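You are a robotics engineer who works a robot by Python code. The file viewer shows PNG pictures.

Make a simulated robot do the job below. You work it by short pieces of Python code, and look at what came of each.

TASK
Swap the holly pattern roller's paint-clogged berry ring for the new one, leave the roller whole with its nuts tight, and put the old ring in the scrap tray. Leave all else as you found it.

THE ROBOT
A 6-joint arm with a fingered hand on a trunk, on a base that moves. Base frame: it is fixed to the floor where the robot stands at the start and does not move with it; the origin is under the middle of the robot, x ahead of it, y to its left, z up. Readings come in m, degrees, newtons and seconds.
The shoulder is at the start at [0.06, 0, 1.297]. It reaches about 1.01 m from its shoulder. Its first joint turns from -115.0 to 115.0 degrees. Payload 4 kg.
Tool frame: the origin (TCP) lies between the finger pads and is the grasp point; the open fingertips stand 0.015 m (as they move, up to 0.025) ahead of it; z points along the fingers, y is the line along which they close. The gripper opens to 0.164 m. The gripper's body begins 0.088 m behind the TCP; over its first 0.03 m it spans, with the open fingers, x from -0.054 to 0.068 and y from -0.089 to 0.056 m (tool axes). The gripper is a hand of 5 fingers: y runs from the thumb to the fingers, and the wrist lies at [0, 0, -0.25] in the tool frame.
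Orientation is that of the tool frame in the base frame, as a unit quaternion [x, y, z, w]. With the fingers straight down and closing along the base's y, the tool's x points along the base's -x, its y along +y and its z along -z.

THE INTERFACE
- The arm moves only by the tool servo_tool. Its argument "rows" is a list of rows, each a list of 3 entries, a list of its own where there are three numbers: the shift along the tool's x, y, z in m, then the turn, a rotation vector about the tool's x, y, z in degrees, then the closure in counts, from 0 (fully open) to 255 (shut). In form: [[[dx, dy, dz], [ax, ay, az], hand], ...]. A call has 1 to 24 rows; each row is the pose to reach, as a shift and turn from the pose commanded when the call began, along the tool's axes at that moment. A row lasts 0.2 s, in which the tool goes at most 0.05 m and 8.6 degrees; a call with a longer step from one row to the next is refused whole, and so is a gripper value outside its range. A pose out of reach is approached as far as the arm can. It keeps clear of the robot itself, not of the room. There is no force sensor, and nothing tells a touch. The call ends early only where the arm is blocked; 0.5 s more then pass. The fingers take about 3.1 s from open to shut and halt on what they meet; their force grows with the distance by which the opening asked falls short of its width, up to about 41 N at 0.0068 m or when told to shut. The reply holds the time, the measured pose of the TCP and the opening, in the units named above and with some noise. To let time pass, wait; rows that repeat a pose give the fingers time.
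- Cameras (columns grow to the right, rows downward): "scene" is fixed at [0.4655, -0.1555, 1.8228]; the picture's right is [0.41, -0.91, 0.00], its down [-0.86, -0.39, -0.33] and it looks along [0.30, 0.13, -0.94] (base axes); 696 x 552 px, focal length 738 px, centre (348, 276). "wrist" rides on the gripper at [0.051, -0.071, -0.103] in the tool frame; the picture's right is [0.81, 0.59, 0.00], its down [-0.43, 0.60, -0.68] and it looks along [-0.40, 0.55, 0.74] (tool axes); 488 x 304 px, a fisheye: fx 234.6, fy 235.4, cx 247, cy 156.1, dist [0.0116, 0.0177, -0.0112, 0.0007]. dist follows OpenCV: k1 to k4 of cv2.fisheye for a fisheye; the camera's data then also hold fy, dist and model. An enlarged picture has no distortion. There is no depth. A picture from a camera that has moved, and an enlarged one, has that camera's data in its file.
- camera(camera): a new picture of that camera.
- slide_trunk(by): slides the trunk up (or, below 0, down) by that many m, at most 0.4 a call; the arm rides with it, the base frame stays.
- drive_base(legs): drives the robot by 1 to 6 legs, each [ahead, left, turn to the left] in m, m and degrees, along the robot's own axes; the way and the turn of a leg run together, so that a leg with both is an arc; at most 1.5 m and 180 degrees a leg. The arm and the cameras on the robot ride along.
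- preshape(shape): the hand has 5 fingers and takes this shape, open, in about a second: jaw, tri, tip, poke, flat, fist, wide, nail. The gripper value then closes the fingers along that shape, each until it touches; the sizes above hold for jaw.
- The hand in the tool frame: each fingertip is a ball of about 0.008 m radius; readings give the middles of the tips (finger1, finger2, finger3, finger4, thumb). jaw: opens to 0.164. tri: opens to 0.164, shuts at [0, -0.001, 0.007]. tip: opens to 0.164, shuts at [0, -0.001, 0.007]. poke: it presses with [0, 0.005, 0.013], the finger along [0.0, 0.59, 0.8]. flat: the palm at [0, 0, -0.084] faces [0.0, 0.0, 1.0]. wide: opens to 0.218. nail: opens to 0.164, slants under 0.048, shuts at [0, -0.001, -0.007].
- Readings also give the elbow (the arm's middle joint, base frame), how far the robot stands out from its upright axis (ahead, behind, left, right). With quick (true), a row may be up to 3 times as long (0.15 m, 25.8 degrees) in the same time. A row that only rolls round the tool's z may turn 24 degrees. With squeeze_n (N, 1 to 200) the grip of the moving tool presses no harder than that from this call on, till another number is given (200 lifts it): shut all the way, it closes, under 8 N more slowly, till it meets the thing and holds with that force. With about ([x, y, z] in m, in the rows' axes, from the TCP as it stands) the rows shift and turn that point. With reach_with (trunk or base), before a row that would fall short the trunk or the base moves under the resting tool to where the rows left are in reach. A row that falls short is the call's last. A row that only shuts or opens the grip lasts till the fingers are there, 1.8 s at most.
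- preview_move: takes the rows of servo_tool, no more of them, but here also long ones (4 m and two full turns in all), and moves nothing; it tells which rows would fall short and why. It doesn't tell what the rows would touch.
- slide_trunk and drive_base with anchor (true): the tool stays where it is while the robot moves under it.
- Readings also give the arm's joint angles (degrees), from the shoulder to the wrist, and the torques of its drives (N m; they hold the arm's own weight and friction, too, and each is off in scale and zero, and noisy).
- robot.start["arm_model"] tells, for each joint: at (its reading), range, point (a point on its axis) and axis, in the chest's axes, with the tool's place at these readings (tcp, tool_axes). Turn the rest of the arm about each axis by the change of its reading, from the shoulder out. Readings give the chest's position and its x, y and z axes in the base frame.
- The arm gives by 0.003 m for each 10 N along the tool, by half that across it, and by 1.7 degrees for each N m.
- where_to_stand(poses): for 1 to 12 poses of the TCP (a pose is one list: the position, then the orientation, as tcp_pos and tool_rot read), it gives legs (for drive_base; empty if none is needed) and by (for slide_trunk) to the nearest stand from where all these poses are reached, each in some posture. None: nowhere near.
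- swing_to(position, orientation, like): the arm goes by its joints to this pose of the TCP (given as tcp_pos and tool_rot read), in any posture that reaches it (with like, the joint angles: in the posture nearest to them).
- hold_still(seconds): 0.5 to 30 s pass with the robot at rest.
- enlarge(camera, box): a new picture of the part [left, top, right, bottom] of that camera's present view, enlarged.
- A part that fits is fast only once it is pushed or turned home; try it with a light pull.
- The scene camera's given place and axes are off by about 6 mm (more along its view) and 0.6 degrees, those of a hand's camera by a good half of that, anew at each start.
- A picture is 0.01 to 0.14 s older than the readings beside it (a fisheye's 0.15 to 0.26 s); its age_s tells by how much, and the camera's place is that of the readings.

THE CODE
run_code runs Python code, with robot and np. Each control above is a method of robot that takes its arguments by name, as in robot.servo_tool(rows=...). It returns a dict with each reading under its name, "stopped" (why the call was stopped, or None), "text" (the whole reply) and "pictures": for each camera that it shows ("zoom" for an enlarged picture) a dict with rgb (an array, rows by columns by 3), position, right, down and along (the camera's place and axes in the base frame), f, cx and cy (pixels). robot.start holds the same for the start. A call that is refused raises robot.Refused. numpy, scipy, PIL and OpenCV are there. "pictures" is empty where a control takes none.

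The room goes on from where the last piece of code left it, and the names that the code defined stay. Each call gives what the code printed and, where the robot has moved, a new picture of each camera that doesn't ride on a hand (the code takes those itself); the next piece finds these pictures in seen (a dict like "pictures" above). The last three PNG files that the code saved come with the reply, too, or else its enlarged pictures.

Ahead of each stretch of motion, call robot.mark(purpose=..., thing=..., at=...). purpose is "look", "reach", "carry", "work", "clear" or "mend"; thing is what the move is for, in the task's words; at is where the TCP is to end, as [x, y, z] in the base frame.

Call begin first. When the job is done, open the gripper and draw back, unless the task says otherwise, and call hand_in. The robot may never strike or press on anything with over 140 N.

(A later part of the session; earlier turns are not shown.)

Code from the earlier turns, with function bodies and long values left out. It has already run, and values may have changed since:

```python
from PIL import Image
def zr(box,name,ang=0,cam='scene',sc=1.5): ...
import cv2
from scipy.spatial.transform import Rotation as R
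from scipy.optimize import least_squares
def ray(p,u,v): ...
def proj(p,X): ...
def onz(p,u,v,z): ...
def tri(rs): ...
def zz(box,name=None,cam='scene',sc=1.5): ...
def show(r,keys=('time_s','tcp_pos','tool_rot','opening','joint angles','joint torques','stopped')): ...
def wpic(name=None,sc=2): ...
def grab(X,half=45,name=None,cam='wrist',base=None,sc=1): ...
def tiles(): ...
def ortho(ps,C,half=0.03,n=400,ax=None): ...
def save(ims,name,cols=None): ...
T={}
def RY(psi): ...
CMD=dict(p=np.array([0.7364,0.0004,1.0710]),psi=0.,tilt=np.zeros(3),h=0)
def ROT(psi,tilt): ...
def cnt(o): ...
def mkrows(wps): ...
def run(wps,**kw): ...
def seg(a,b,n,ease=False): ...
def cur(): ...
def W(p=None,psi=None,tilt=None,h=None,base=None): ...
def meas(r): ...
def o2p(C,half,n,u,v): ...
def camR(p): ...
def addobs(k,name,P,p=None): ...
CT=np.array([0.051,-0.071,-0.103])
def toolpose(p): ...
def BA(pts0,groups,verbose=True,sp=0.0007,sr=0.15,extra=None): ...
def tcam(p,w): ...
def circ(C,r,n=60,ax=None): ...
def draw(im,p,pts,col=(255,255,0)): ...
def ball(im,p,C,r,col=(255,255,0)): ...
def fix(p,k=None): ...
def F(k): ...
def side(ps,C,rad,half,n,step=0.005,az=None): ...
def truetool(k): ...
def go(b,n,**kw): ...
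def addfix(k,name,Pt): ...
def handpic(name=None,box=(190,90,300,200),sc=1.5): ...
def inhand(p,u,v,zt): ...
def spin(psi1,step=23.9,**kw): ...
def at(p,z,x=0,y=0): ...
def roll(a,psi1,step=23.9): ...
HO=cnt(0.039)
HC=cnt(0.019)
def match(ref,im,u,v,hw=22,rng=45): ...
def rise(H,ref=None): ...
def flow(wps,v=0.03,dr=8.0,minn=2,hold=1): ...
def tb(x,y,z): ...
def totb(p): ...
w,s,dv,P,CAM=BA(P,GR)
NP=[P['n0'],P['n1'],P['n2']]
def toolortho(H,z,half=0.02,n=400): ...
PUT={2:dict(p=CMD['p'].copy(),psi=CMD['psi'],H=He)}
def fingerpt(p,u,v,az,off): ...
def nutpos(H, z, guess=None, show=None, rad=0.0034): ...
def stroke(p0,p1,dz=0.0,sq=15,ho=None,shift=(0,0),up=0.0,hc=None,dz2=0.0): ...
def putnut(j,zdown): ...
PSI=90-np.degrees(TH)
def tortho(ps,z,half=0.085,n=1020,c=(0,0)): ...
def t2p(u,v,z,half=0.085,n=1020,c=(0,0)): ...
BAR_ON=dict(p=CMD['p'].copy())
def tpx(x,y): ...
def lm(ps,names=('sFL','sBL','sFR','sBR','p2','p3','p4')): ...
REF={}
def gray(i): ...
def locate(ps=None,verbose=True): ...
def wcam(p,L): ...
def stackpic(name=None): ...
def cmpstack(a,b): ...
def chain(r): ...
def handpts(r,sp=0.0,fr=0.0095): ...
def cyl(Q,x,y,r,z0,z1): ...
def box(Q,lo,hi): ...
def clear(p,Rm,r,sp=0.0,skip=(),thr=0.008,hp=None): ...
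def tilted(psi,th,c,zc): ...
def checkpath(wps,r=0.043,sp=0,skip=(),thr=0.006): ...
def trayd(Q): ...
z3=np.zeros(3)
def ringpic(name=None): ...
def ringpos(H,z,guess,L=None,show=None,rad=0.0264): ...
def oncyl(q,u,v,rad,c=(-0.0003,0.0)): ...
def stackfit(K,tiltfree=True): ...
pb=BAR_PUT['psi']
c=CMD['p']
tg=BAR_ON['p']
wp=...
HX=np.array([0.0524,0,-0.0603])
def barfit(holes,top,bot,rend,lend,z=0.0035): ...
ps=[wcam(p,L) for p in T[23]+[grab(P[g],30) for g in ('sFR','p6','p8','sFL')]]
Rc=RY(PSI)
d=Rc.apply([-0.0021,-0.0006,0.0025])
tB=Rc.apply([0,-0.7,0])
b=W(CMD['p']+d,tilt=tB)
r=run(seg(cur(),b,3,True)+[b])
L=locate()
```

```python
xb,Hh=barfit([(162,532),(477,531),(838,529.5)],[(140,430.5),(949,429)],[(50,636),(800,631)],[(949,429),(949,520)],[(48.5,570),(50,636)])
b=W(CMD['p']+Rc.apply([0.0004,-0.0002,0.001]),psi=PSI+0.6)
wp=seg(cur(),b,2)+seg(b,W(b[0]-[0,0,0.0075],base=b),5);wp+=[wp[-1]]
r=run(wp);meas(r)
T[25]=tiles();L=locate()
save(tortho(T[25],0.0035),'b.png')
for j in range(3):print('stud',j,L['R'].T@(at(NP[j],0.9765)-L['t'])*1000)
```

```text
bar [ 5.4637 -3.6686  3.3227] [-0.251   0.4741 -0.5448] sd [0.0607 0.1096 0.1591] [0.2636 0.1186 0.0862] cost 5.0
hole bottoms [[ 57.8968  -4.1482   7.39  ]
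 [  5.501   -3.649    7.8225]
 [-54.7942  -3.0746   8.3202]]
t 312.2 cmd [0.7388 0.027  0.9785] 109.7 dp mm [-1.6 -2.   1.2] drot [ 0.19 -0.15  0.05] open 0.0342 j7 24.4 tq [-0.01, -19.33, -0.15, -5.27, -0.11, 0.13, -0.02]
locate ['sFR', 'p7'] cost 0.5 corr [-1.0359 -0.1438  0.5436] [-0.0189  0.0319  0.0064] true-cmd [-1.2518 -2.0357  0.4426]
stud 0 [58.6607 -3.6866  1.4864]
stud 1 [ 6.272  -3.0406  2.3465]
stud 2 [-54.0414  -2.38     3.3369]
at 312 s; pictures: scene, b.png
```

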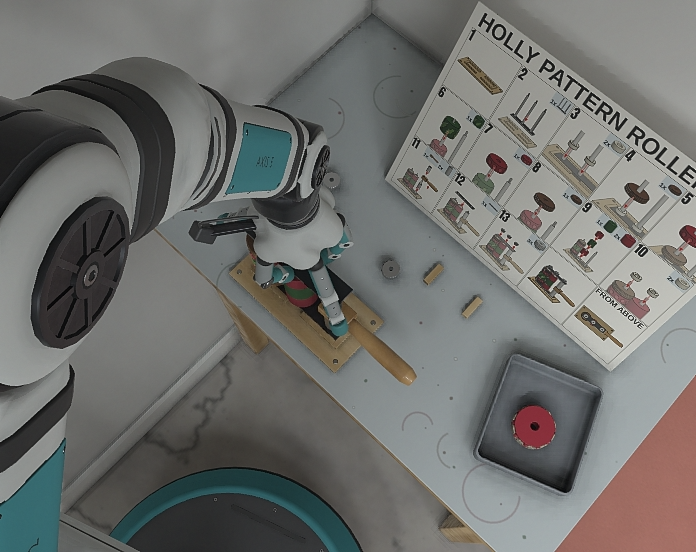

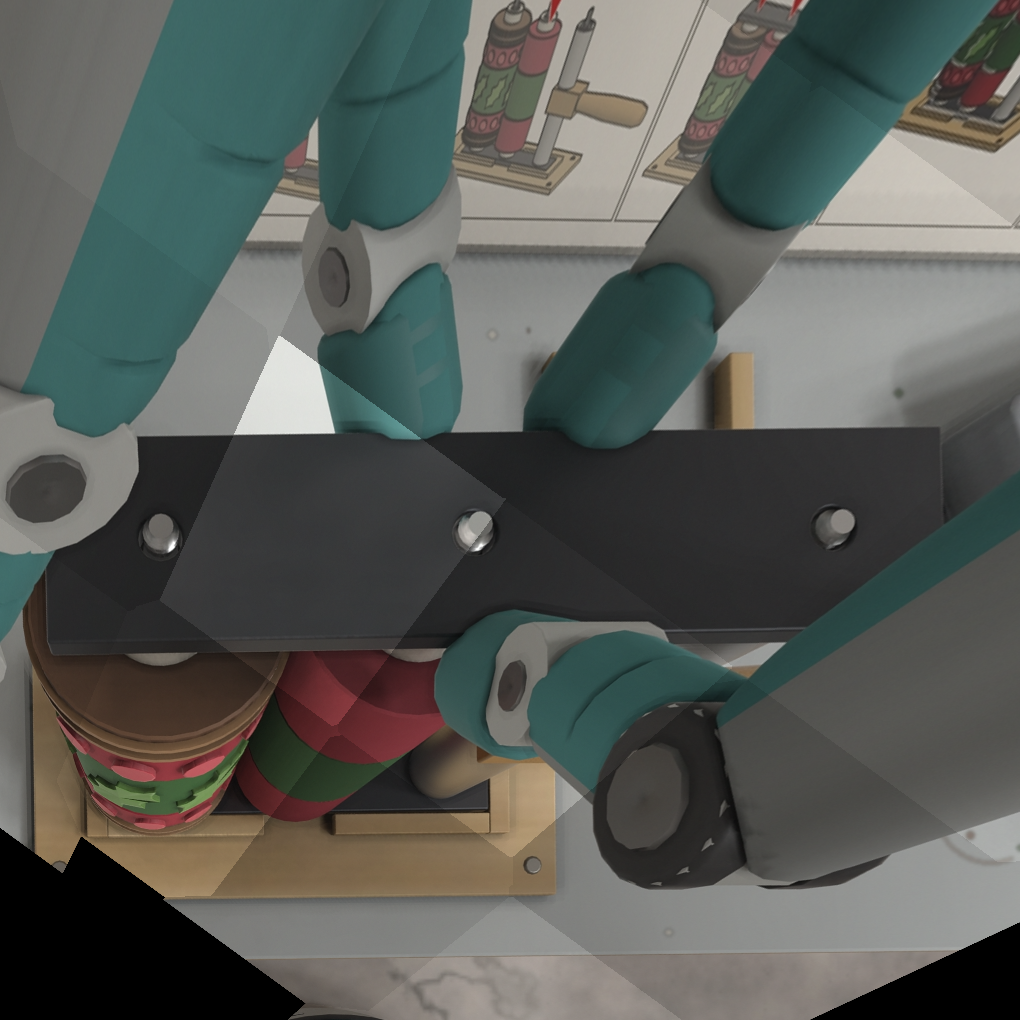

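```python
b=W(at(CMD['p'],0.9708))
r=run(seg(cur(),b,4,True)+[b]);meas(r)
robot.mark(purpose='clear',thing='top bar',at=[float(CMD['p'][0]),float(CMD['p'][1]),1.03])
r=run([W(h=cnt(0.058))]);meas(r)
T[26]=tiles();L=locate()
save([ortho([wcam(p,L) for p in T[26]],at(NP[1],0.9676,0,-0.005),0.085,1020)[330:700],ortho(F(11),at(NP[1],0.9676,0,-0.005),0.085,1020)[330:700]],'b.png',1)
```

```text
t 313.6 cmd [0.7388 0.027  0.9708] 109.7 dp mm [-0.9 -1.2  1.3] drot [ 0.19 -0.15  0.05] open 0.0342 j7 24.5 tq [-0.35, -19.7, 0.02, -5.43, -0.26, 0.01, 0.05]
t 315.3 cmd [0.7388 0.027  0.9708] 109.7 dp mm [-0.8 -1.2  1.4] drot [ 0.19 -0.15  0.05] open 0.0569 j7 24.4 tq [-0.3, -19.8, -0.2, -5.22, -0.13, 0.01, 0.06]
locate ['sFR', 'p7'] cost 0.4 corr [ 0.0965 -1.0391  0.1255] [-0.037  -0.0039 -0.0269] true-cmd [-1.1154 -2.9202  0.5232]
at 315 s; pictures: scene, b.png
```

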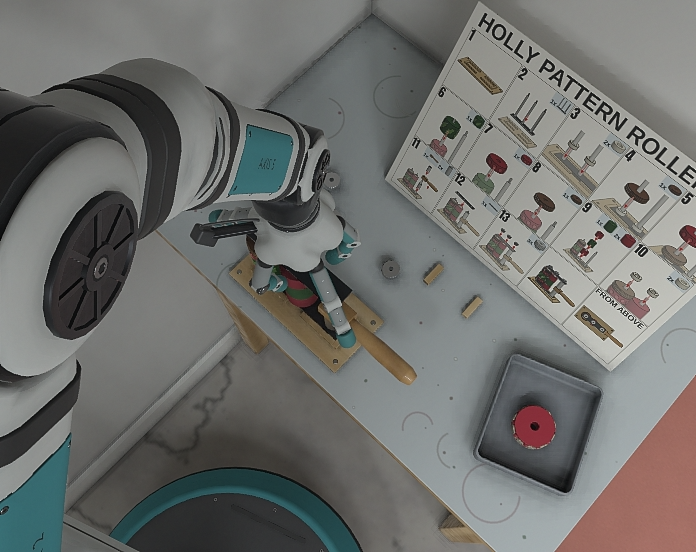

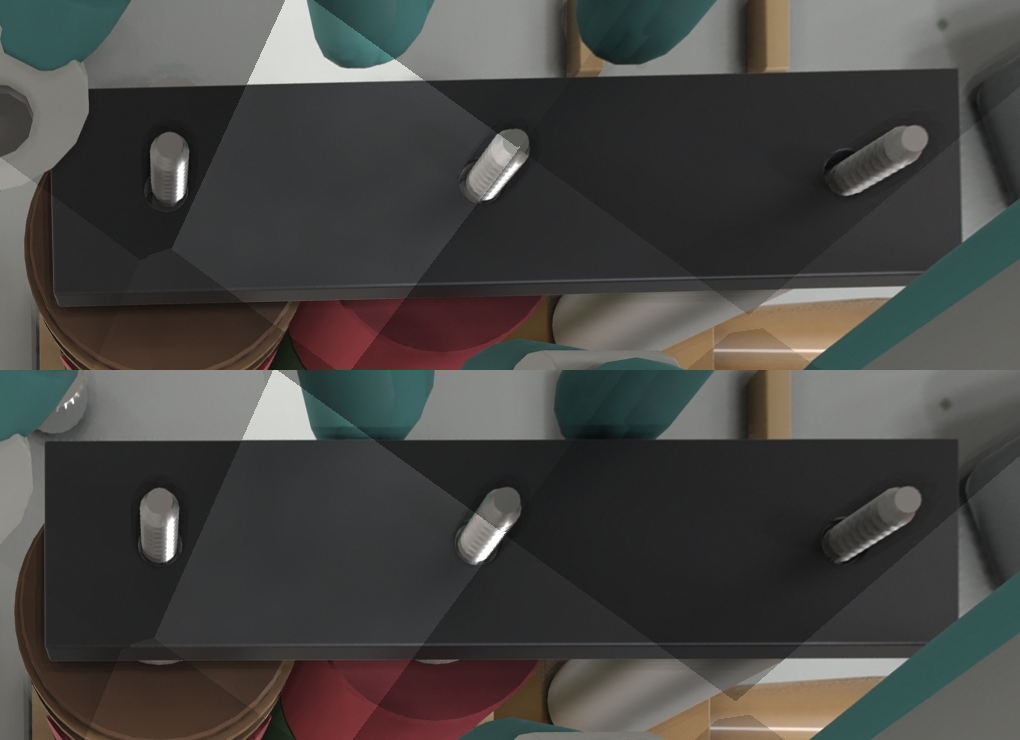

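```python
p0=PUT[0]['p'];c=CMD['p']
robot.mark(purpose='reach',thing='nut for the pattern rings',at=[float(x) for x in p0])
r=run(flow([W(at(c,0.995)),W(at(c,1.025,0.015,0.01),tilt=z3,h=cnt(0.09))],v=0.025,hold=0))
r=robot.preshape(shape='jaw');CMD['h']=0
c=CMD['p']
wp=flow([W(at(c,1.03,0.06,0.04),psi=40,h=80),W(at(p0,0.99),psi=-45,h=150),W(at(p0,0.93),psi=-83,h=HO),W(at(p0,0.856),psi=-83,h=HO)],v=0.022,dr=15)
print(len(wp))
r=run(wp,quick=True);meas(r);print(r['fingertips'])
H=handpic();sh=[];X=nutpos(H,0.835,p0,sh);t,Rt=toolpose(H)
print('nut-tool mm',(X-t)*1000,'tool-cmd',(t-CMD['p'])*1000)
save([H['rgb'],sh[0]],'a.png')
def studs(name):
    ps=[fix(zz(b,cam='scene'),'s') for b in ([225,195,341,287],[270,235,386,327])]
    ims=[ortho(ps,at(NP[j],0.9765),0.008,320) for j in range(3)]
    for im in ims: cv2.circle(im,(160,160),45,(255,255,0),1)
    save(ims,name);return ps
studs('b.png');
```

```text
19
t 321.5 cmd [0.9145 0.0701 0.856 ] -83.0 dp mm [-0.4  0.2 -1.1] drot [-0.24  0.1   0.22] open 0.0385 j7 -166.7 tq [-0.8, -28.34, -0.09, -6.8, -0.18, -0.13, 0.07]
[[0.0257, -0.008, 0.0068], [0.0158, 0.0226, 0.0077], [-0.0155, 0.0219, 0.006], [-0.0262, -0.0083, 0.0061], [0.0003, -0.026, 0.0072]]
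nut-tool mm [  0.6912  -1.5405 -20.5859] tool-cmd [-1.9967 -1.7641 -0.4141]
at 322 s; pictures: scene, a.png, b.png
```

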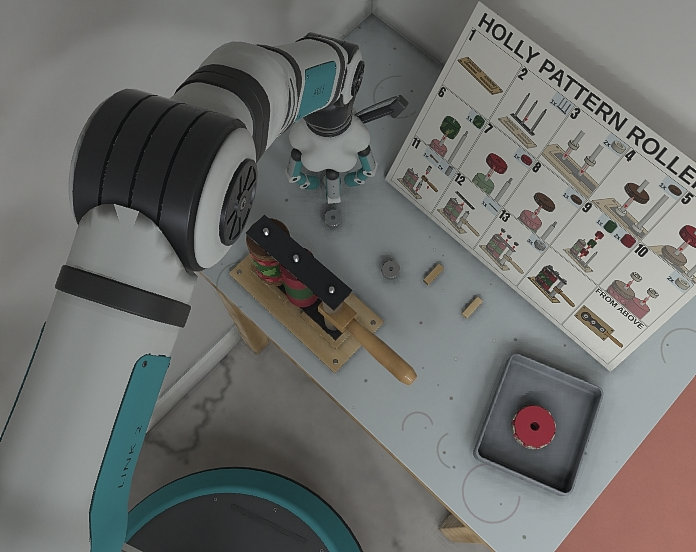

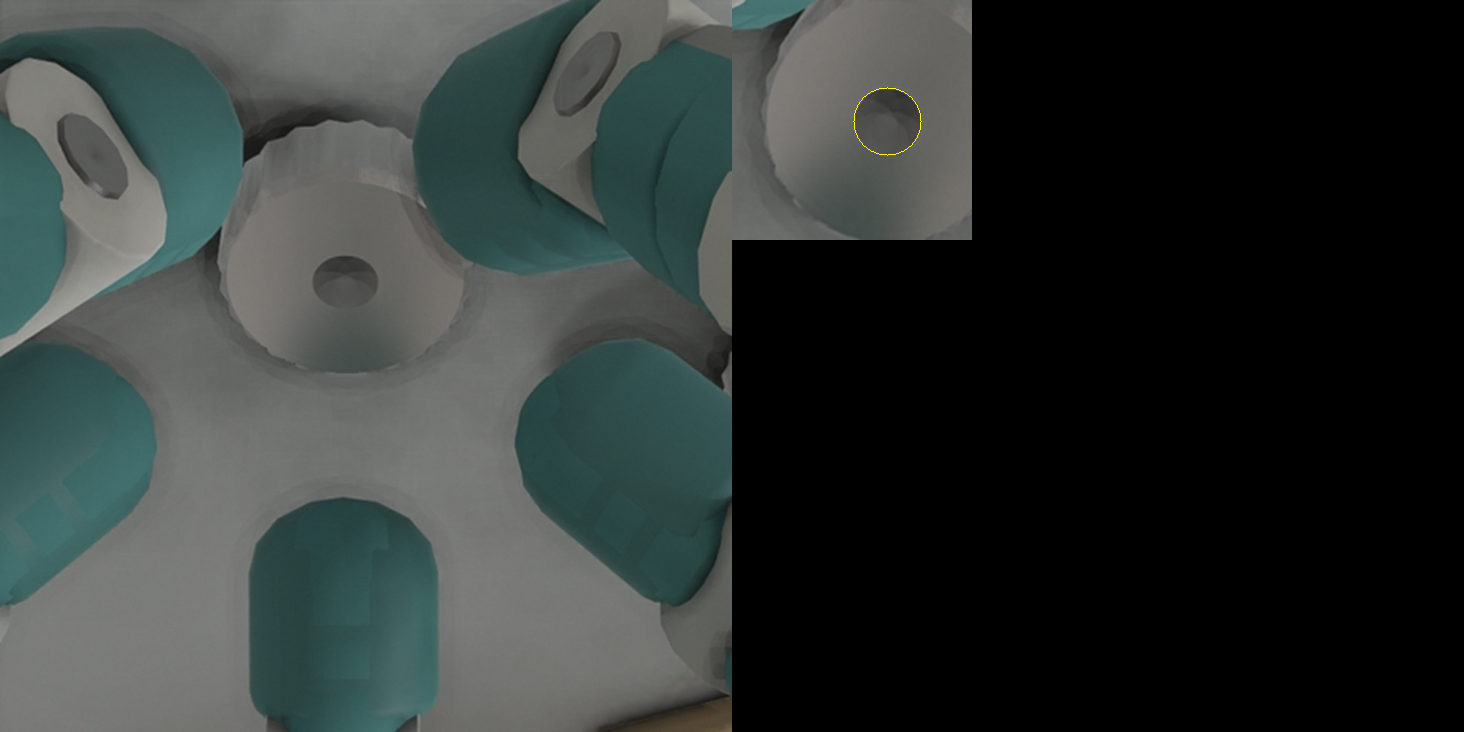

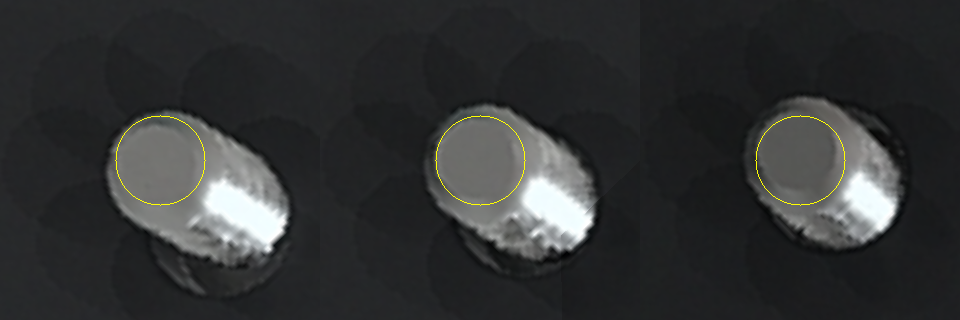

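```python
H=handpic('h.png');wpic('w.png')
sh=[]
print(nutpos(H,0.835,PUT[0]['p'],sh)-toolpose(H)[0], toolpose(H)[0]-CMD['p'])
Image.fromarray(PUT[0]['H']['rgb']).save('put0.png')
```

```text
[ 0.0007 -0.0015 -0.0206] [-0.002  -0.0018 -0.0004]
at 322 s; pictures: h.png, w.png, put0.png
```

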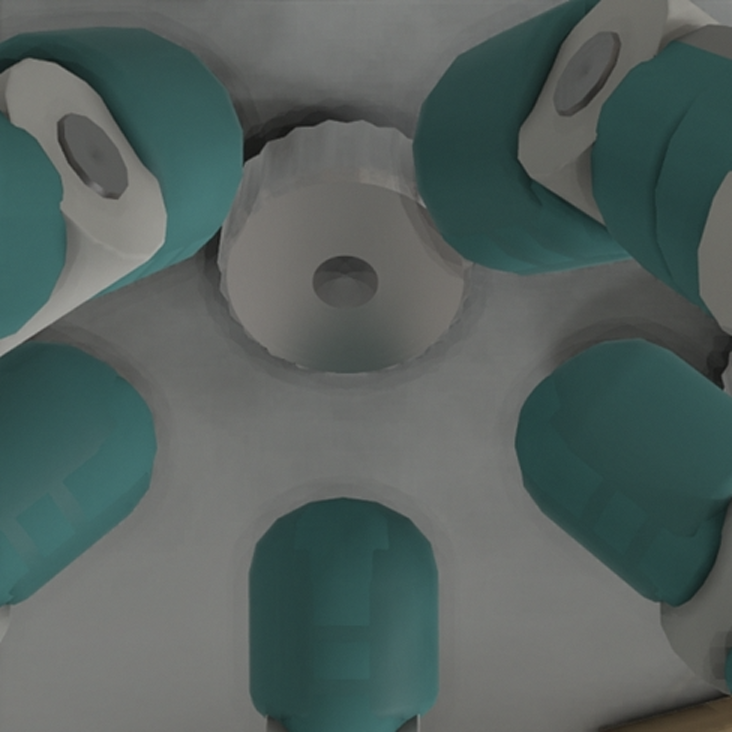

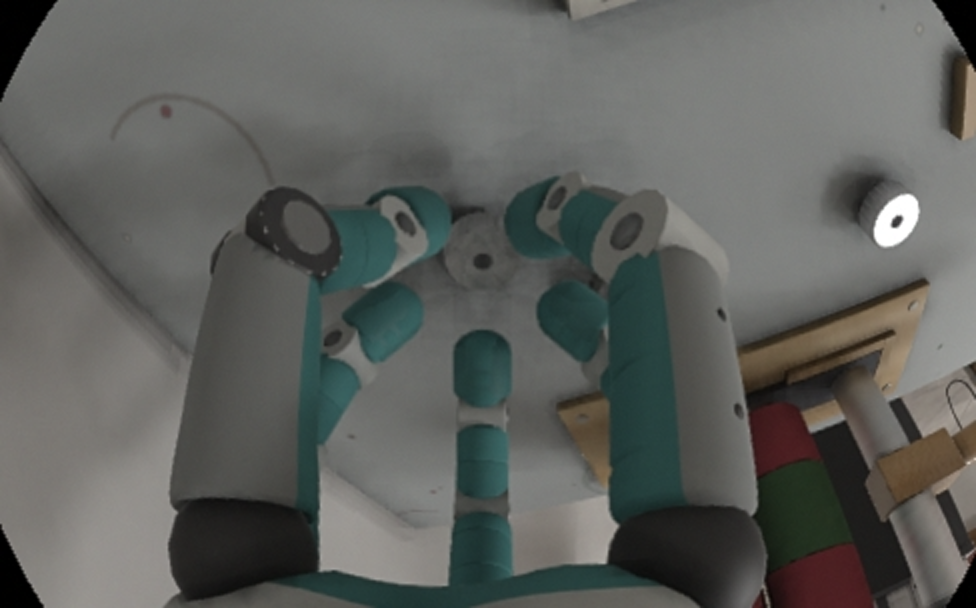

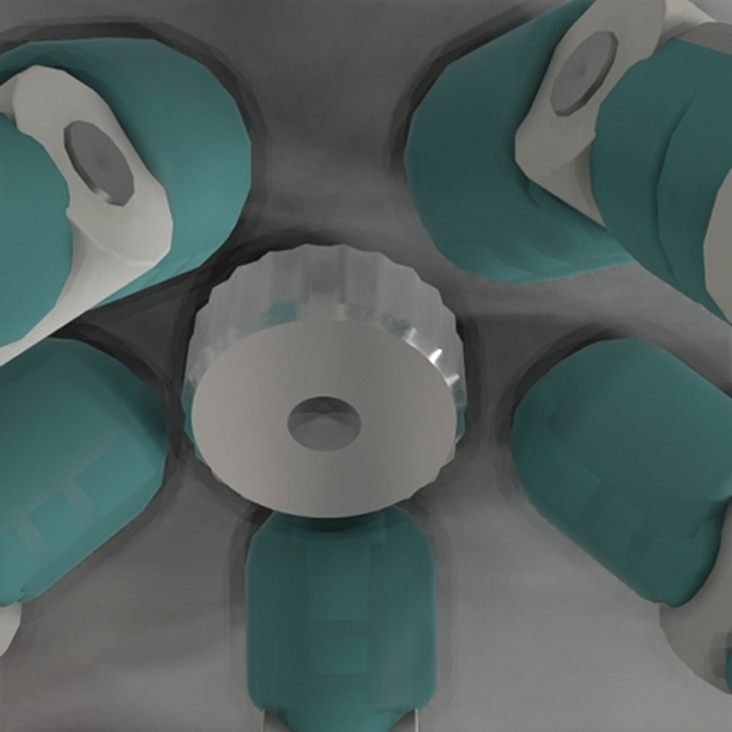

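```python
p=np.array([0.9152,0.0686,0.8362])
robot.mark(purpose='reach',thing='nut for the pattern rings',at=[float(x) for x in p])
a=W(p)
wp=seg(cur(),a,4,True)
b=W(h=HC,base=a)
wp+=[b,b]
r=run(wp,squeeze_n=12);meas(r)
H=handpic('h.png')
print(nutpos(H,0.835,p,None)-toolpose(H)[0], toolpose(H)[0]-CMD['p'])
```

```text
t 323.8 cmd [0.9152 0.0686 0.8362] -83.0 dp mm [-0.9 -1.3  0.7] drot [-0.24  0.1   0.22] open 0.0251 j7 -166.9 tq [-0.37, -28.51, -0.11, -6.87, -0.17, -0.05, 0.08]
[-0.0008  0.0018 -0.0012] [-0.0009 -0.0023  0.    ]
at 324 s; pictures: scene, h.png
```

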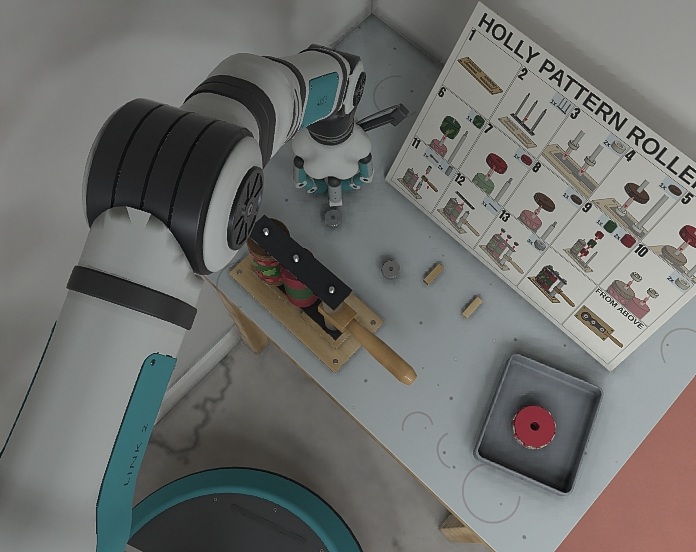

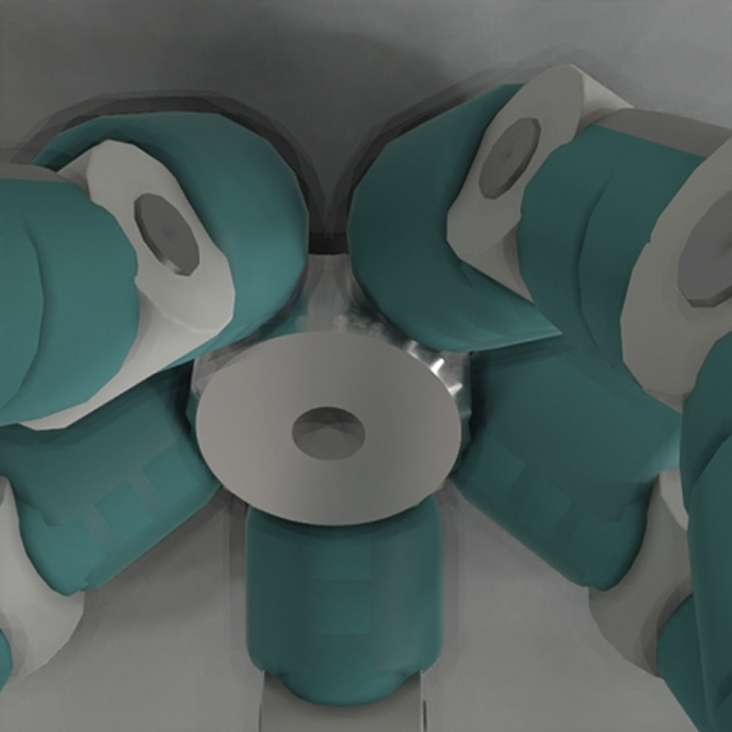

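```python
print('in hand',inhand(H,328,433,0.0013) )
robot.mark(purpose='carry',thing='nut onto the stud of the pattern rings',at=[0.7555,0.0832,0.991])
c=CMD['p'].copy()
wp=flow([W(at(c,0.87)),W([0.885,0.071,0.975]),W([0.81,0.078,1.028]),W([0.7555,0.0832,1.018])],v=0.032,hold=1)
print(len(wp))
r=run(wp);meas(r)
H=handpic('h.png');L=locate();wpic('w.png')
```

```text
in hand [-0.0016  0.001   0.0013]
12
t 326.7 cmd [0.7555 0.0832 1.018 ] -83.0 dp mm [-1.6 -1.7  1.9] drot [-0.08  0.09  0.22] open 0.0239 j7 -163.3 tq [-0.72, -20.07, -0.28, -6.39, -0.13, -0.16, 0.1]
locate ['sBL', 'p2', 'p3'] cost 1.8 corr [ 1.8506 -0.7971 -0.2983] [-0.0494 -0.0778  0.0666] true-cmd [-1.3903 -2.3451  1.6372]
at 327 s; pictures: scene, h.png, w.png
```

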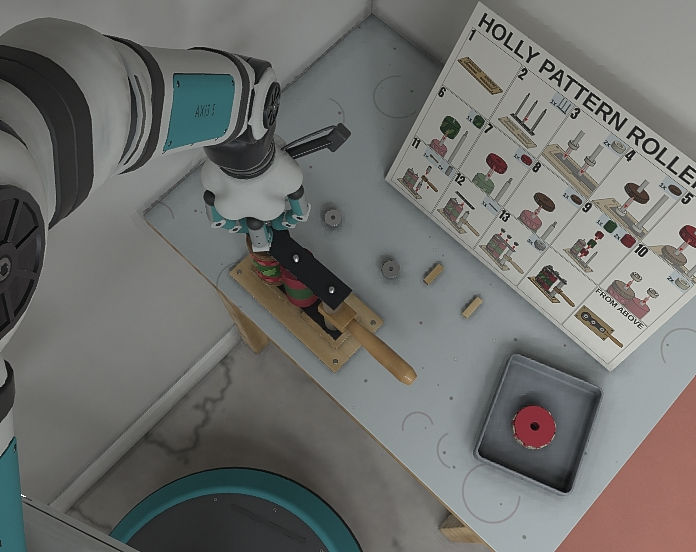

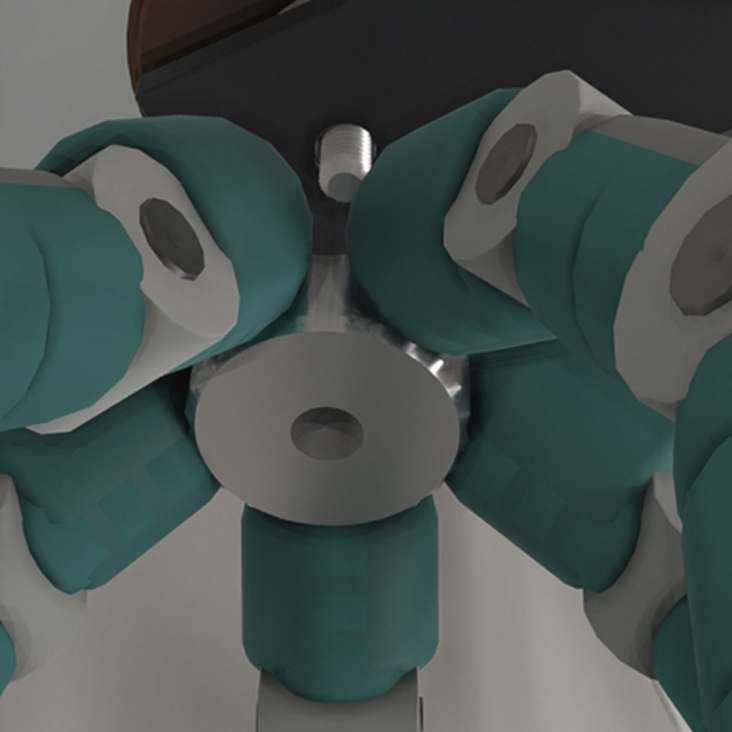

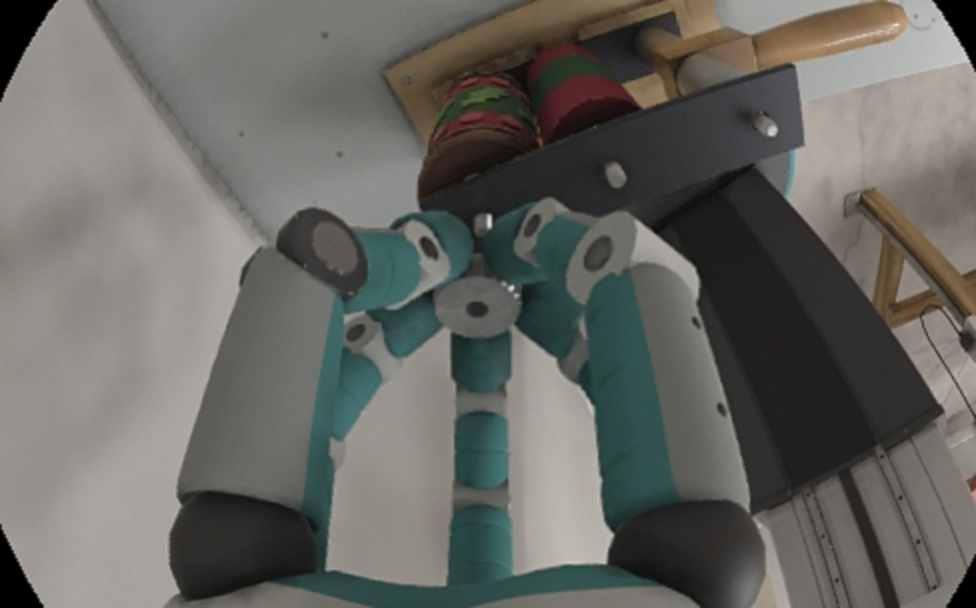

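```python
q=wcam(H,L)
st=onz(q,344,187,0.9765);print('stud',st,'nominal',NP[0],'tool',L['t'], 'stud in tool',L['R'].T@(st-L['t']))
for zt in (0,0.0013,0.0025):
    n=inhand(H,327.5,433.5,zt);a=inhand(H,196,428,zt);b=inhand(H,460,428,zt)
    print(zt,n,np.linalg.norm(a-b),'world',L['t']+L['R']@n,'foot',L['t']+L['R']@(n+[0,0,0.017]))
print('tool z axis',L['R'][:,2])
# compare with nut on the table (put0 picture)
Hp=PUT[0]['H'];a=inhand(Hp,192,418,0.0013);b=inhand(Hp,457,418,0.0013);print(np.linalg.norm(a-b))
for j,g in ((1,None),(2,None)):
    pz=grab(at(NP[j],0.9765),30);im=ortho(wcam(pz,L),at(NP[j],0.9765),0.008,320);cv2.circle(im,(160,160),45,(255,255,0),1);globals()['im%d'%j]=im
im0=ortho(q,at(NP[0],0.9765),0.008,320);cv2.circle(im0,(160,160),45,(255,255,0),1)
save([im0,im1,im2],'s.png')
```

```text
stud [0.7529 0.0818 0.9765] nominal [0.7539 0.0814 0.9842] tool [0.7541 0.0809 1.0196] stud in tool [-0.0008  0.0012  0.0431]
0 [-0.001   0.0001  0.    ] 0.024502265758723246 world [0.7542 0.0818 1.0196] foot [0.7541 0.0818 1.0026]
0.0013 [-0.0017  0.001   0.0013] 0.02481076924269051 world [0.7534 0.0827 1.0183] foot [0.7533 0.0827 1.0013]
0.0025 [-0.0024  0.0018  0.0025] 0.025095541689429526 world [0.7526 0.0835 1.0171] foot [0.7526 0.0835 1.0001]
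tool z axis [-0.0027  0.0004 -1.    ]
0.024754510350875527
at 327 s; pictures: s.png
```

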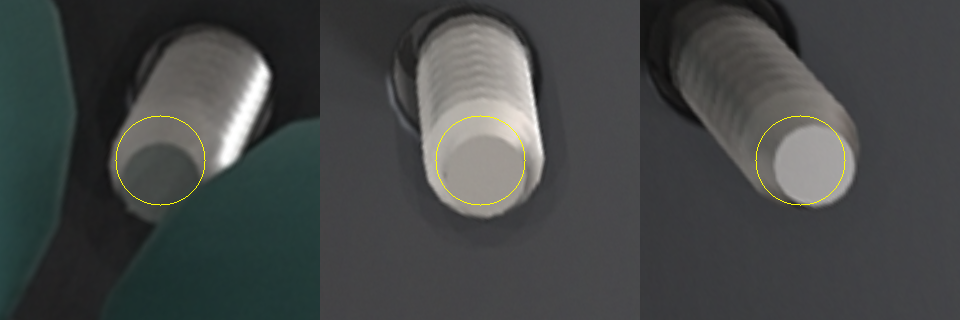

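```python
a=W([0.7555,0.0821,0.9975])
wp=seg(cur(),a,4,True)+[a]
r=run(wp);meas(r)
H=handpic('h.png');L=locate()
n=inhand(H,327.5,433.5,0.0014);print('foot',L['t']+L['R']@(n+[0,0,0.0166]))
def studcheck(L,js,name='s.png'):
    ims=[]
    for j in js:
        pz=grab(at(NP[j],0.9765),30);im=ortho(wcam(pz,L),at(NP[j],0.9765),0.008,320);cv2.circle(im,(160,160),45,(255,255,0),1);ims.append(im)
    save(ims,name)
studcheck(L,[1,2])
```

```text
t 327.7 cmd [0.7555 0.0821 0.9975] -83.0 dp mm [-1.  -1.1 -0.1] drot [-0.24  0.1   0.22] open 0.0238 j7 -163.3 tq [-0.14, -20.7, -0.02, -6.16, -0.11, -0.12, 0.03]
locate ['sBL', 'p2', 'p3'] cost 1.6 corr [-0.0586  1.2122  1.5949] [ 0.0577 -0.0336  0.0482] true-cmd [-2.1616 -0.747   2.2047]
foot [0.7525 0.0833 0.9817]
at 328 s; pictures: scene, h.png, s.png
```

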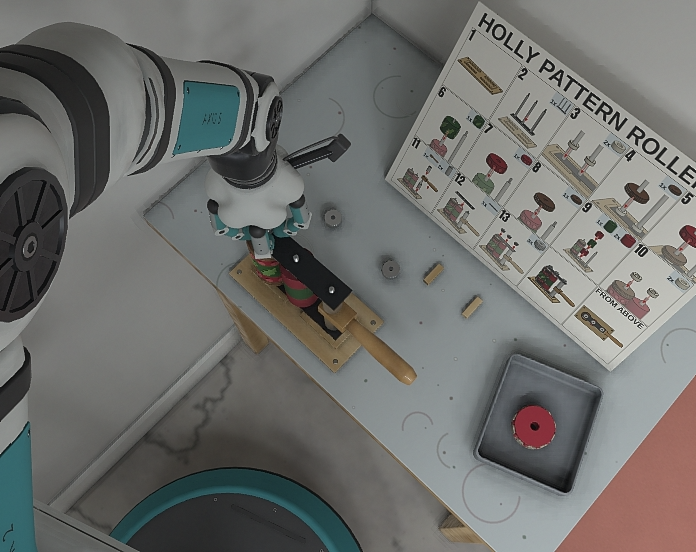

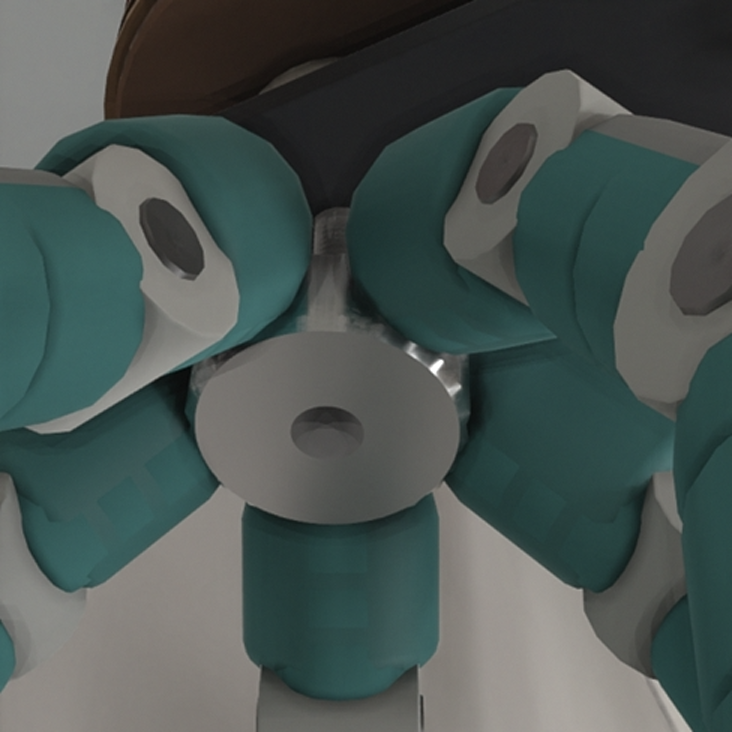

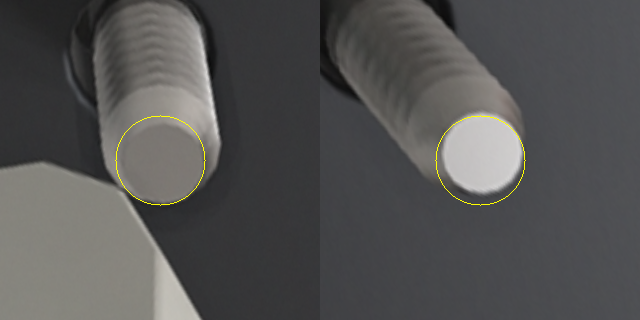

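```python
def avgpose(n=12):
    T=[];Q=[]
    for i in range(n):
        t,Rt=toolpose(wpic());T.append(t);Q.append(R.from_matrix(Rt).as_quat())
    T=np.array(T);return T.mean(0),R.from_quat(Q).mean().as_matrix(),T.std(0)
t,Rt,sd=avgpose();print((t-CMD['p'])*1000,sd*1000,Rt[:,2])
pz=grab(at(NP[0],0.970),22,'z.png')
La=dict(t=t,R=Rt)
ims=[]
for LL in (L,La):
    q=wcam(pz,LL);im=ortho(q,at(NP[0],0.9676),0.008,480);cv2.circle(im,(240,240),90,(255,255,0),1);cv2.circle(im,(240,240),105,(0,255,255),1);ims.append(im)
    print('foot',LL['t']+LL['R']@(n+[0,0,0.0166]))
save(ims,'o.png')
studcheck(La,[1,2])
```

```text
[-2.103  -1.9592  0.6099] [0. 0. 0.] [-0.0042  0.0007 -1.    ]
foot [0.7525 0.0833 0.9817]
foot [0.7525 0.082  0.9801]
at 328 s; pictures: z.png, o.png, s.png
```

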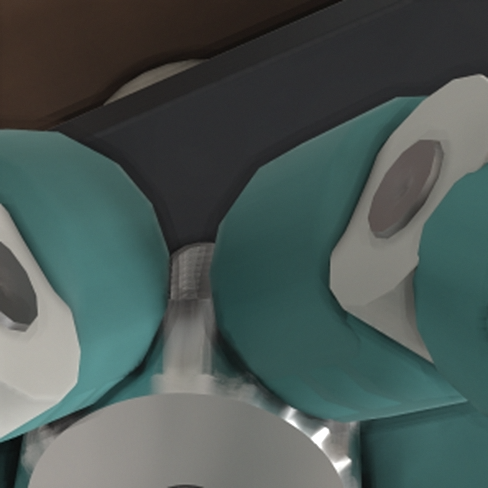

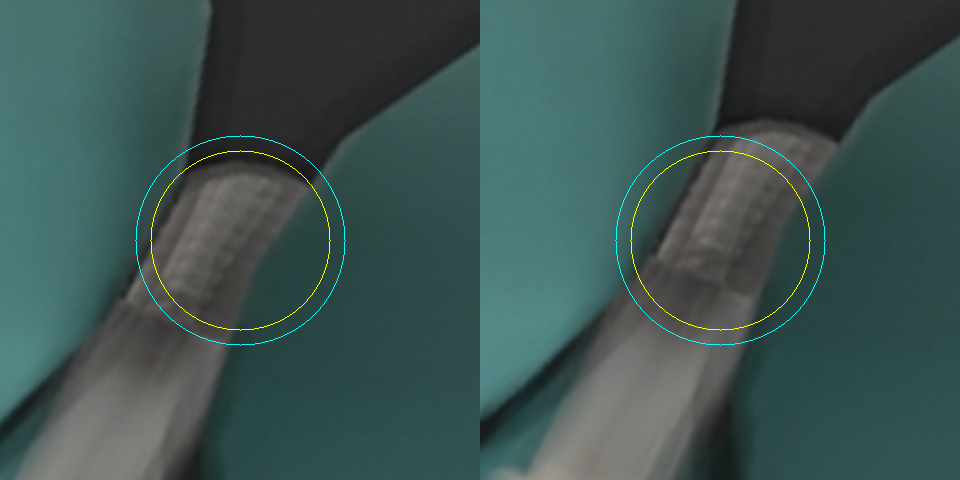

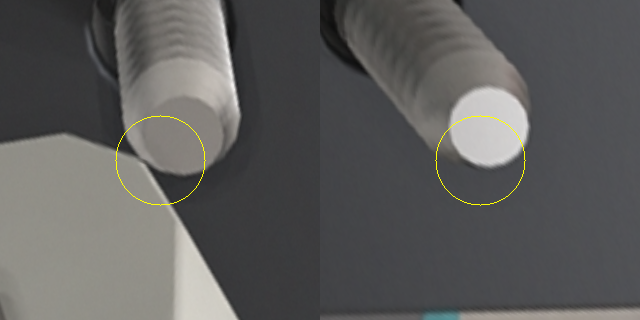

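```python
for nm,LL,pts in (('L',L,[(1,161,163),(2,162,153)]),('La',La,[(1,181,136),(2,168,126)])):
    for j,u,v in pts: print(nm,j,(o2p(at(NP[j],0.9765),0.008,320,u,v)-at(NP[j],0.9765))*1000)
print(wcam(H,L)['position'])
print({g:P[g] for g in REF})
```

```text
L 1 [-0.1581  0.0019  0.    ]
L 2 [ 0.2979 -0.2092  0.    ]
La 1 [ 0.7895 -1.3854  0.    ]
La 2 [ 1.4749 -0.9352  0.    ]
[0.8185 0.0149 1.1026]
{'sFL': array([0.7301, 0.1308, 0.8247]), 'sBL': array([0.8025, 0.1057, 0.8247]), 'p2': array([0.8623, 0.1201, 0.8184]), 'p3': array([0.8011, 0.1808, 0.8184]), 'sFR': array([ 0.6676, -0.0498,  0.8247]), 'sBR': array([ 0.7402, -0.0747,  0.8246]), 'p1': array([ 0.7691, -0.1357,  0.8184]), 'p4': array([0.927 , 0.1107, 0.8184]), 'p5': array([ 0.8266, -0.146 ,  0.8184]), 'p6': array([ 0.6619, -0.0983,  0.8184]), 'p7': array([ 0.8792, -0.1113,  0.8184]), 'p8': array([ 0.876 , -0.1263,  0.8184])}
at 328 s; pictures: none, as the robot has not moved
```

```python
a=W([0.7566,0.0806,0.9955]);b=W([0.7566,0.0806,0.9905])
wp=[a]+seg(a,b,2)+[b]
r=run(wp);meas(r)
H2=handpic('h.png');L=locate()
print(match(H['rgb'],H2['rgb'],327,433,hw=50))
n=inhand(H,327.5,433.5,0.0014);print('foot',L['t']+L['R']@(n+[0,0,0.0166]))
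studcheck(L,[1,2])
```

```text
t 328.6 cmd [0.7566 0.0806 0.9905] -83.0 dp mm [-0.3 -1.1  2.9] drot [-0.09 -0.08  0.22] open 0.0238 j7 -163.5 tq [-0.48, -18.17, -0.07, -5.87, -0.07, -0.13, 0.02]
locate ['sBL', 'p2', 'p3'] cost 0.3 corr [0.5738 0.3946 0.037 ] [ 0.011  -0.0382  0.0205] true-cmd [-1.6767 -1.0085  2.3259]
(array([330.7656, 433.4705]), 0.9898437261581421)
foot [0.7541 0.0815 0.9748]
at 329 s; pictures: scene, h.png, s.png
```

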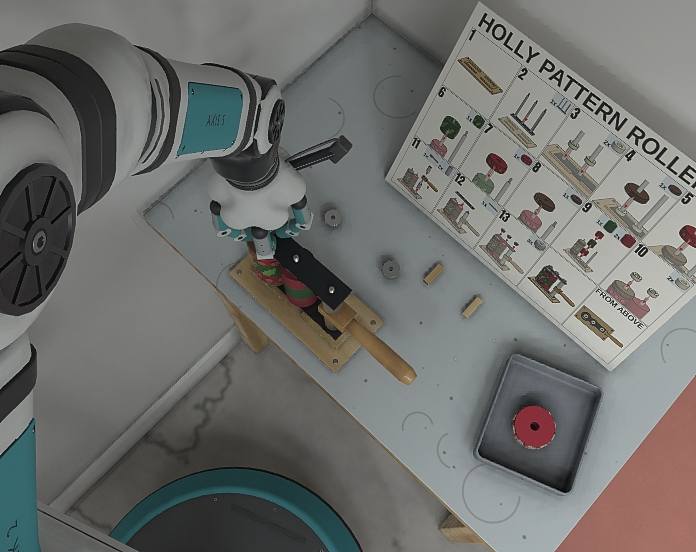

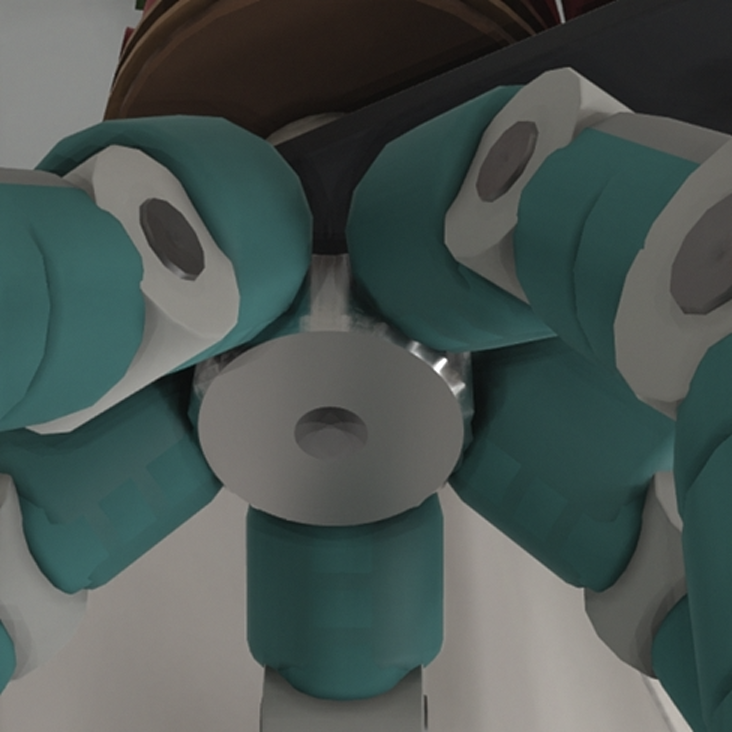

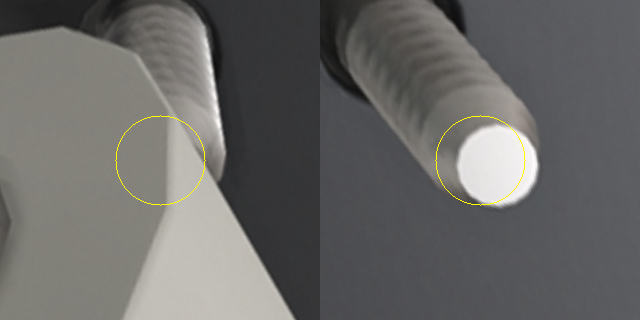

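```python
n2=inhand(H2,331,433.5,0.0012);print(n2, inhand(H2,337,410,0.0022))
def rollabout(nxy,psi1,dz,step=23.9,fade=None):
    c=cur();nv=np.array([nxy[0],nxy[1],0.]);Pn=c[0]+ROT(c[1],c[2]).apply(nv)
    k=int(np.ceil(abs(psi1-2-c[1])/step));ps=list(np.linspace(c[1],psi1-2,k+1)[1:])+[psi1]
    return [W(Pn-ROT(s,c[2]).apply(nv)+[0,0,dz*(s-c[1])/(psi1-c[1])],psi=s) for s in ps]
robot.mark(purpose='work',thing='screw on the nut over the pattern rings',at=[0.7555,0.0832,0.986])
wp=rollabout((-0.0010,0.0008),245,-0.001)
r=run(wp+[wp[-1]],quick=True);meas(r)
H3=handpic('h.png');L=locate()
print(match(H['rgb'],H3['rgb'],327,433,hw=50))
```

```text
[-0.0014  0.0011  0.0012] [ 0.0003 -0.0002  0.0022]
t 332.4 cmd [0.7571 0.0811 0.9895] 245.0 dp mm [-0.6 -0.   0. ] drot [-0.25  0.03  0.09] open 0.0231 j7 164.6 tq [-0.47, -21.29, 0.03, -6.09, -0.26, -0.4, 0.05]
locate ['sBL', 'p3', 'p1'] cost 0.4 corr [0.0074 0.674  0.5753] [ 0.0516 -0.0053 -0.0118] true-cmd [-1.1863 -1.3267  0.1094]
(array([325.4125, 430.3123]), 0.9364184737205505)
at 332 s; pictures: scene, h.png
```

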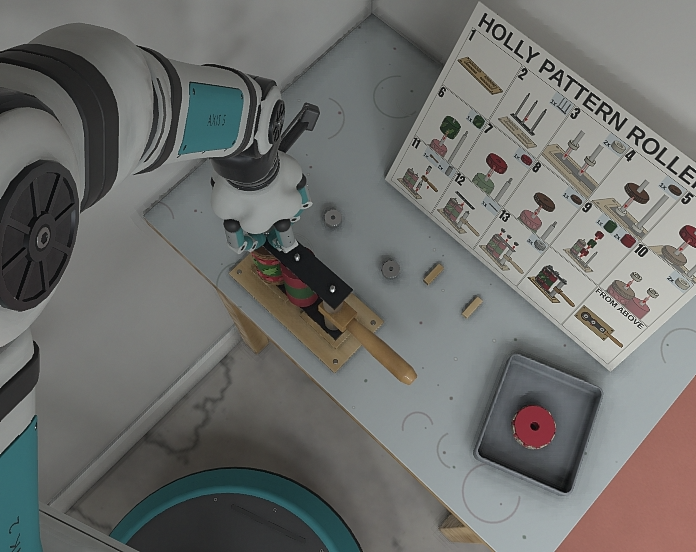

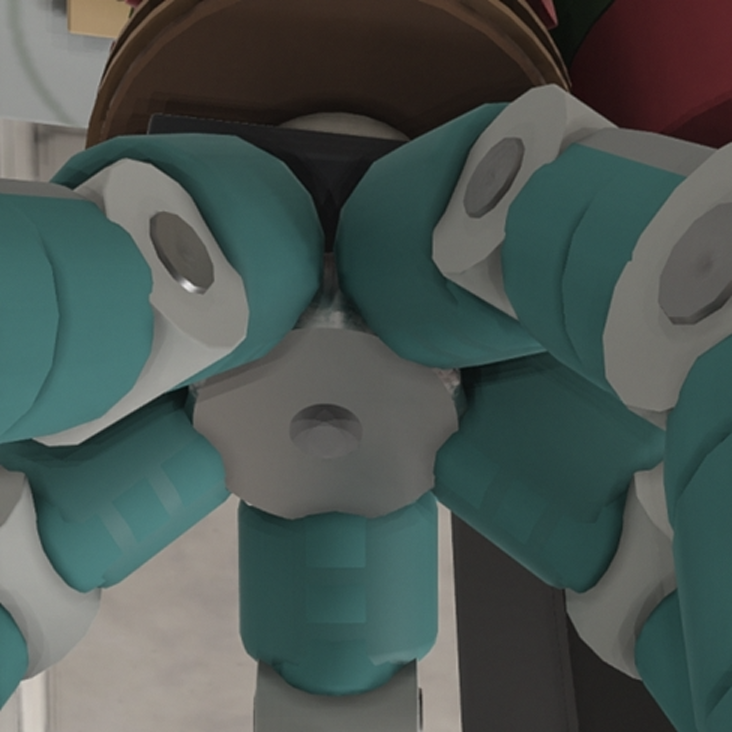

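```python
def nutz(j,H=None,L=None):
    # height of the nut's top from its hole on the post's axis
    H=H or handpic('h.png');L=L or locate(verbose=False);q=wcam(H,L)
    best=None
    for z in (0.982,0.985,0.988,0.991):
        pass
    uv0=proj(q,at(NP[j],0.986))[0]
    X=nutpos(dict(H),0.986,NP[j]) ; uv=proj(fix(H),X)[0]
    d=onz(q,uv[0],uv[1],0.986)-q['position'];o=q['position']
    s=np.dot(NP[j][:2]-o[:2],d[:2])/np.dot(d[:2],d[:2]);Y=o+s*d
    print('hole px',uv.round(0),'nut top z %.4f'%Y[2],'lateral mm %.1f'%(1000*np.linalg.norm(Y[:2]-NP[j][:2])),'true-cmd',((L['t']-CMD['p'])*1000).round(1))
    return Y[2]
nutz(0)
stroke(-83,245,dz=0.9892-CMD['p'][2],sq=12,shift=(0.7555-CMD['p'][0],0.0829-CMD['p'][1]))
nutz(0)
stroke(-83,245,dz=-0.0009,sq=12)
nutz(0)
```

```text
hole px [325. 430.] nut top z 0.9873 lateral mm 0.1 true-cmd [-1.2 -1.3  0.1]
t 341.1 cmd [0.7555 0.0829 0.9892] 245.0 dp mm [-2.6 -1.1 -1.1] drot [-0.35  0.09 -0.16] open 0.0238 j7 164.8 tq [-0.37, -23.32, -0.09, -6.89, -0.23, -0.06, 0.11]
hole px [340. 423.] nut top z 0.9879 lateral mm 1.2 true-cmd [-1.7 -2.2 -0.4]
t 349.3 cmd [0.7555 0.0829 0.9883] 245.0 dp mm [-1.5 -1.9  1. ] drot [-0.32 -0.07  0.25] open 0.0253 j7 164.5 tq [0.16, -22.65, -0.07, -6.65, -0.28, 0.1, 0.03]
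hole px [336. 408.] nut top z 0.9864 lateral mm 0.9 true-cmd [-2.4 -2.3  0.5]
at 349 s; pictures: scene, h.png
```

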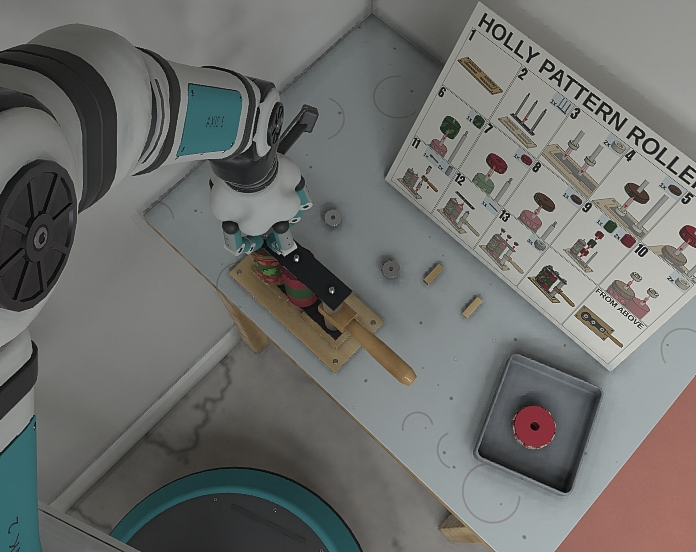

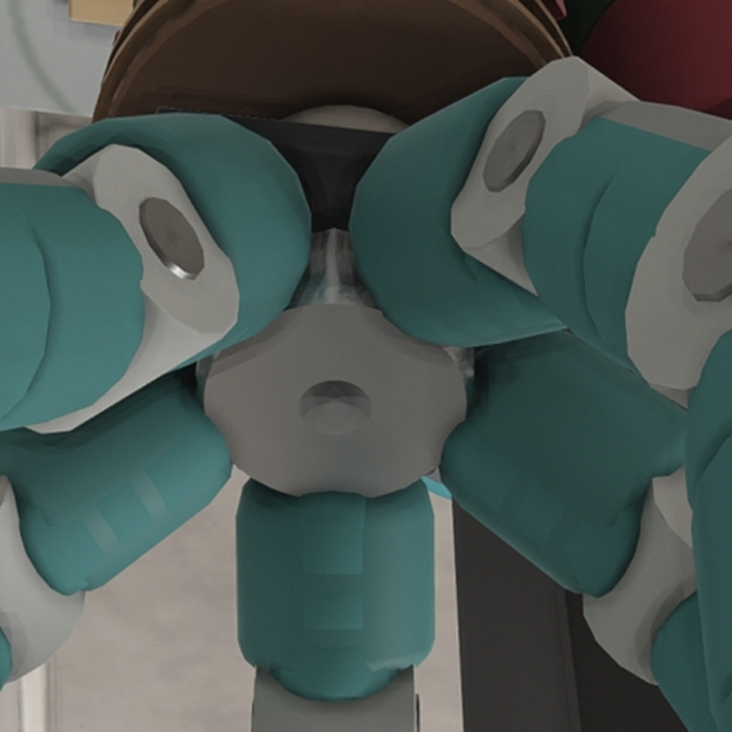

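```python
stroke(-83,245,dz=-0.0012,sq=12)
nutz(0)
stroke(-83,245,dz=-0.0009,sq=15)
nutz(0)
```

```text
t 357.3 cmd [0.7555 0.0829 0.9871] 245.0 dp mm [-1.7 -0.3  0.3] drot [-0.22 -0.13 -0.  ] open 0.0256 j7 164.5 tq [-1.42, -23.77, -0.07, -7.27, 0.09, -0.13, 0.05]
hole px [335. 415.] nut top z 0.9851 lateral mm 0.0 true-cmd [-1.6 -1.6 -0.1]
t 365.3 cmd [0.7555 0.0829 0.9862] 245.0 dp mm [ 0.3 -1.3  1.5] drot [-0.25  0.03 -0.07] open 0.0255 j7 164.8 tq [-1.29, -24.22, -0.19, -7.16, -0.05, -0.22, 0.06]
hole px [338. 422.] nut top z 0.9856 lateral mm 0.8 true-cmd [-1.9 -1.9  0.1]
at 365 s; pictures: scene, h.png
```

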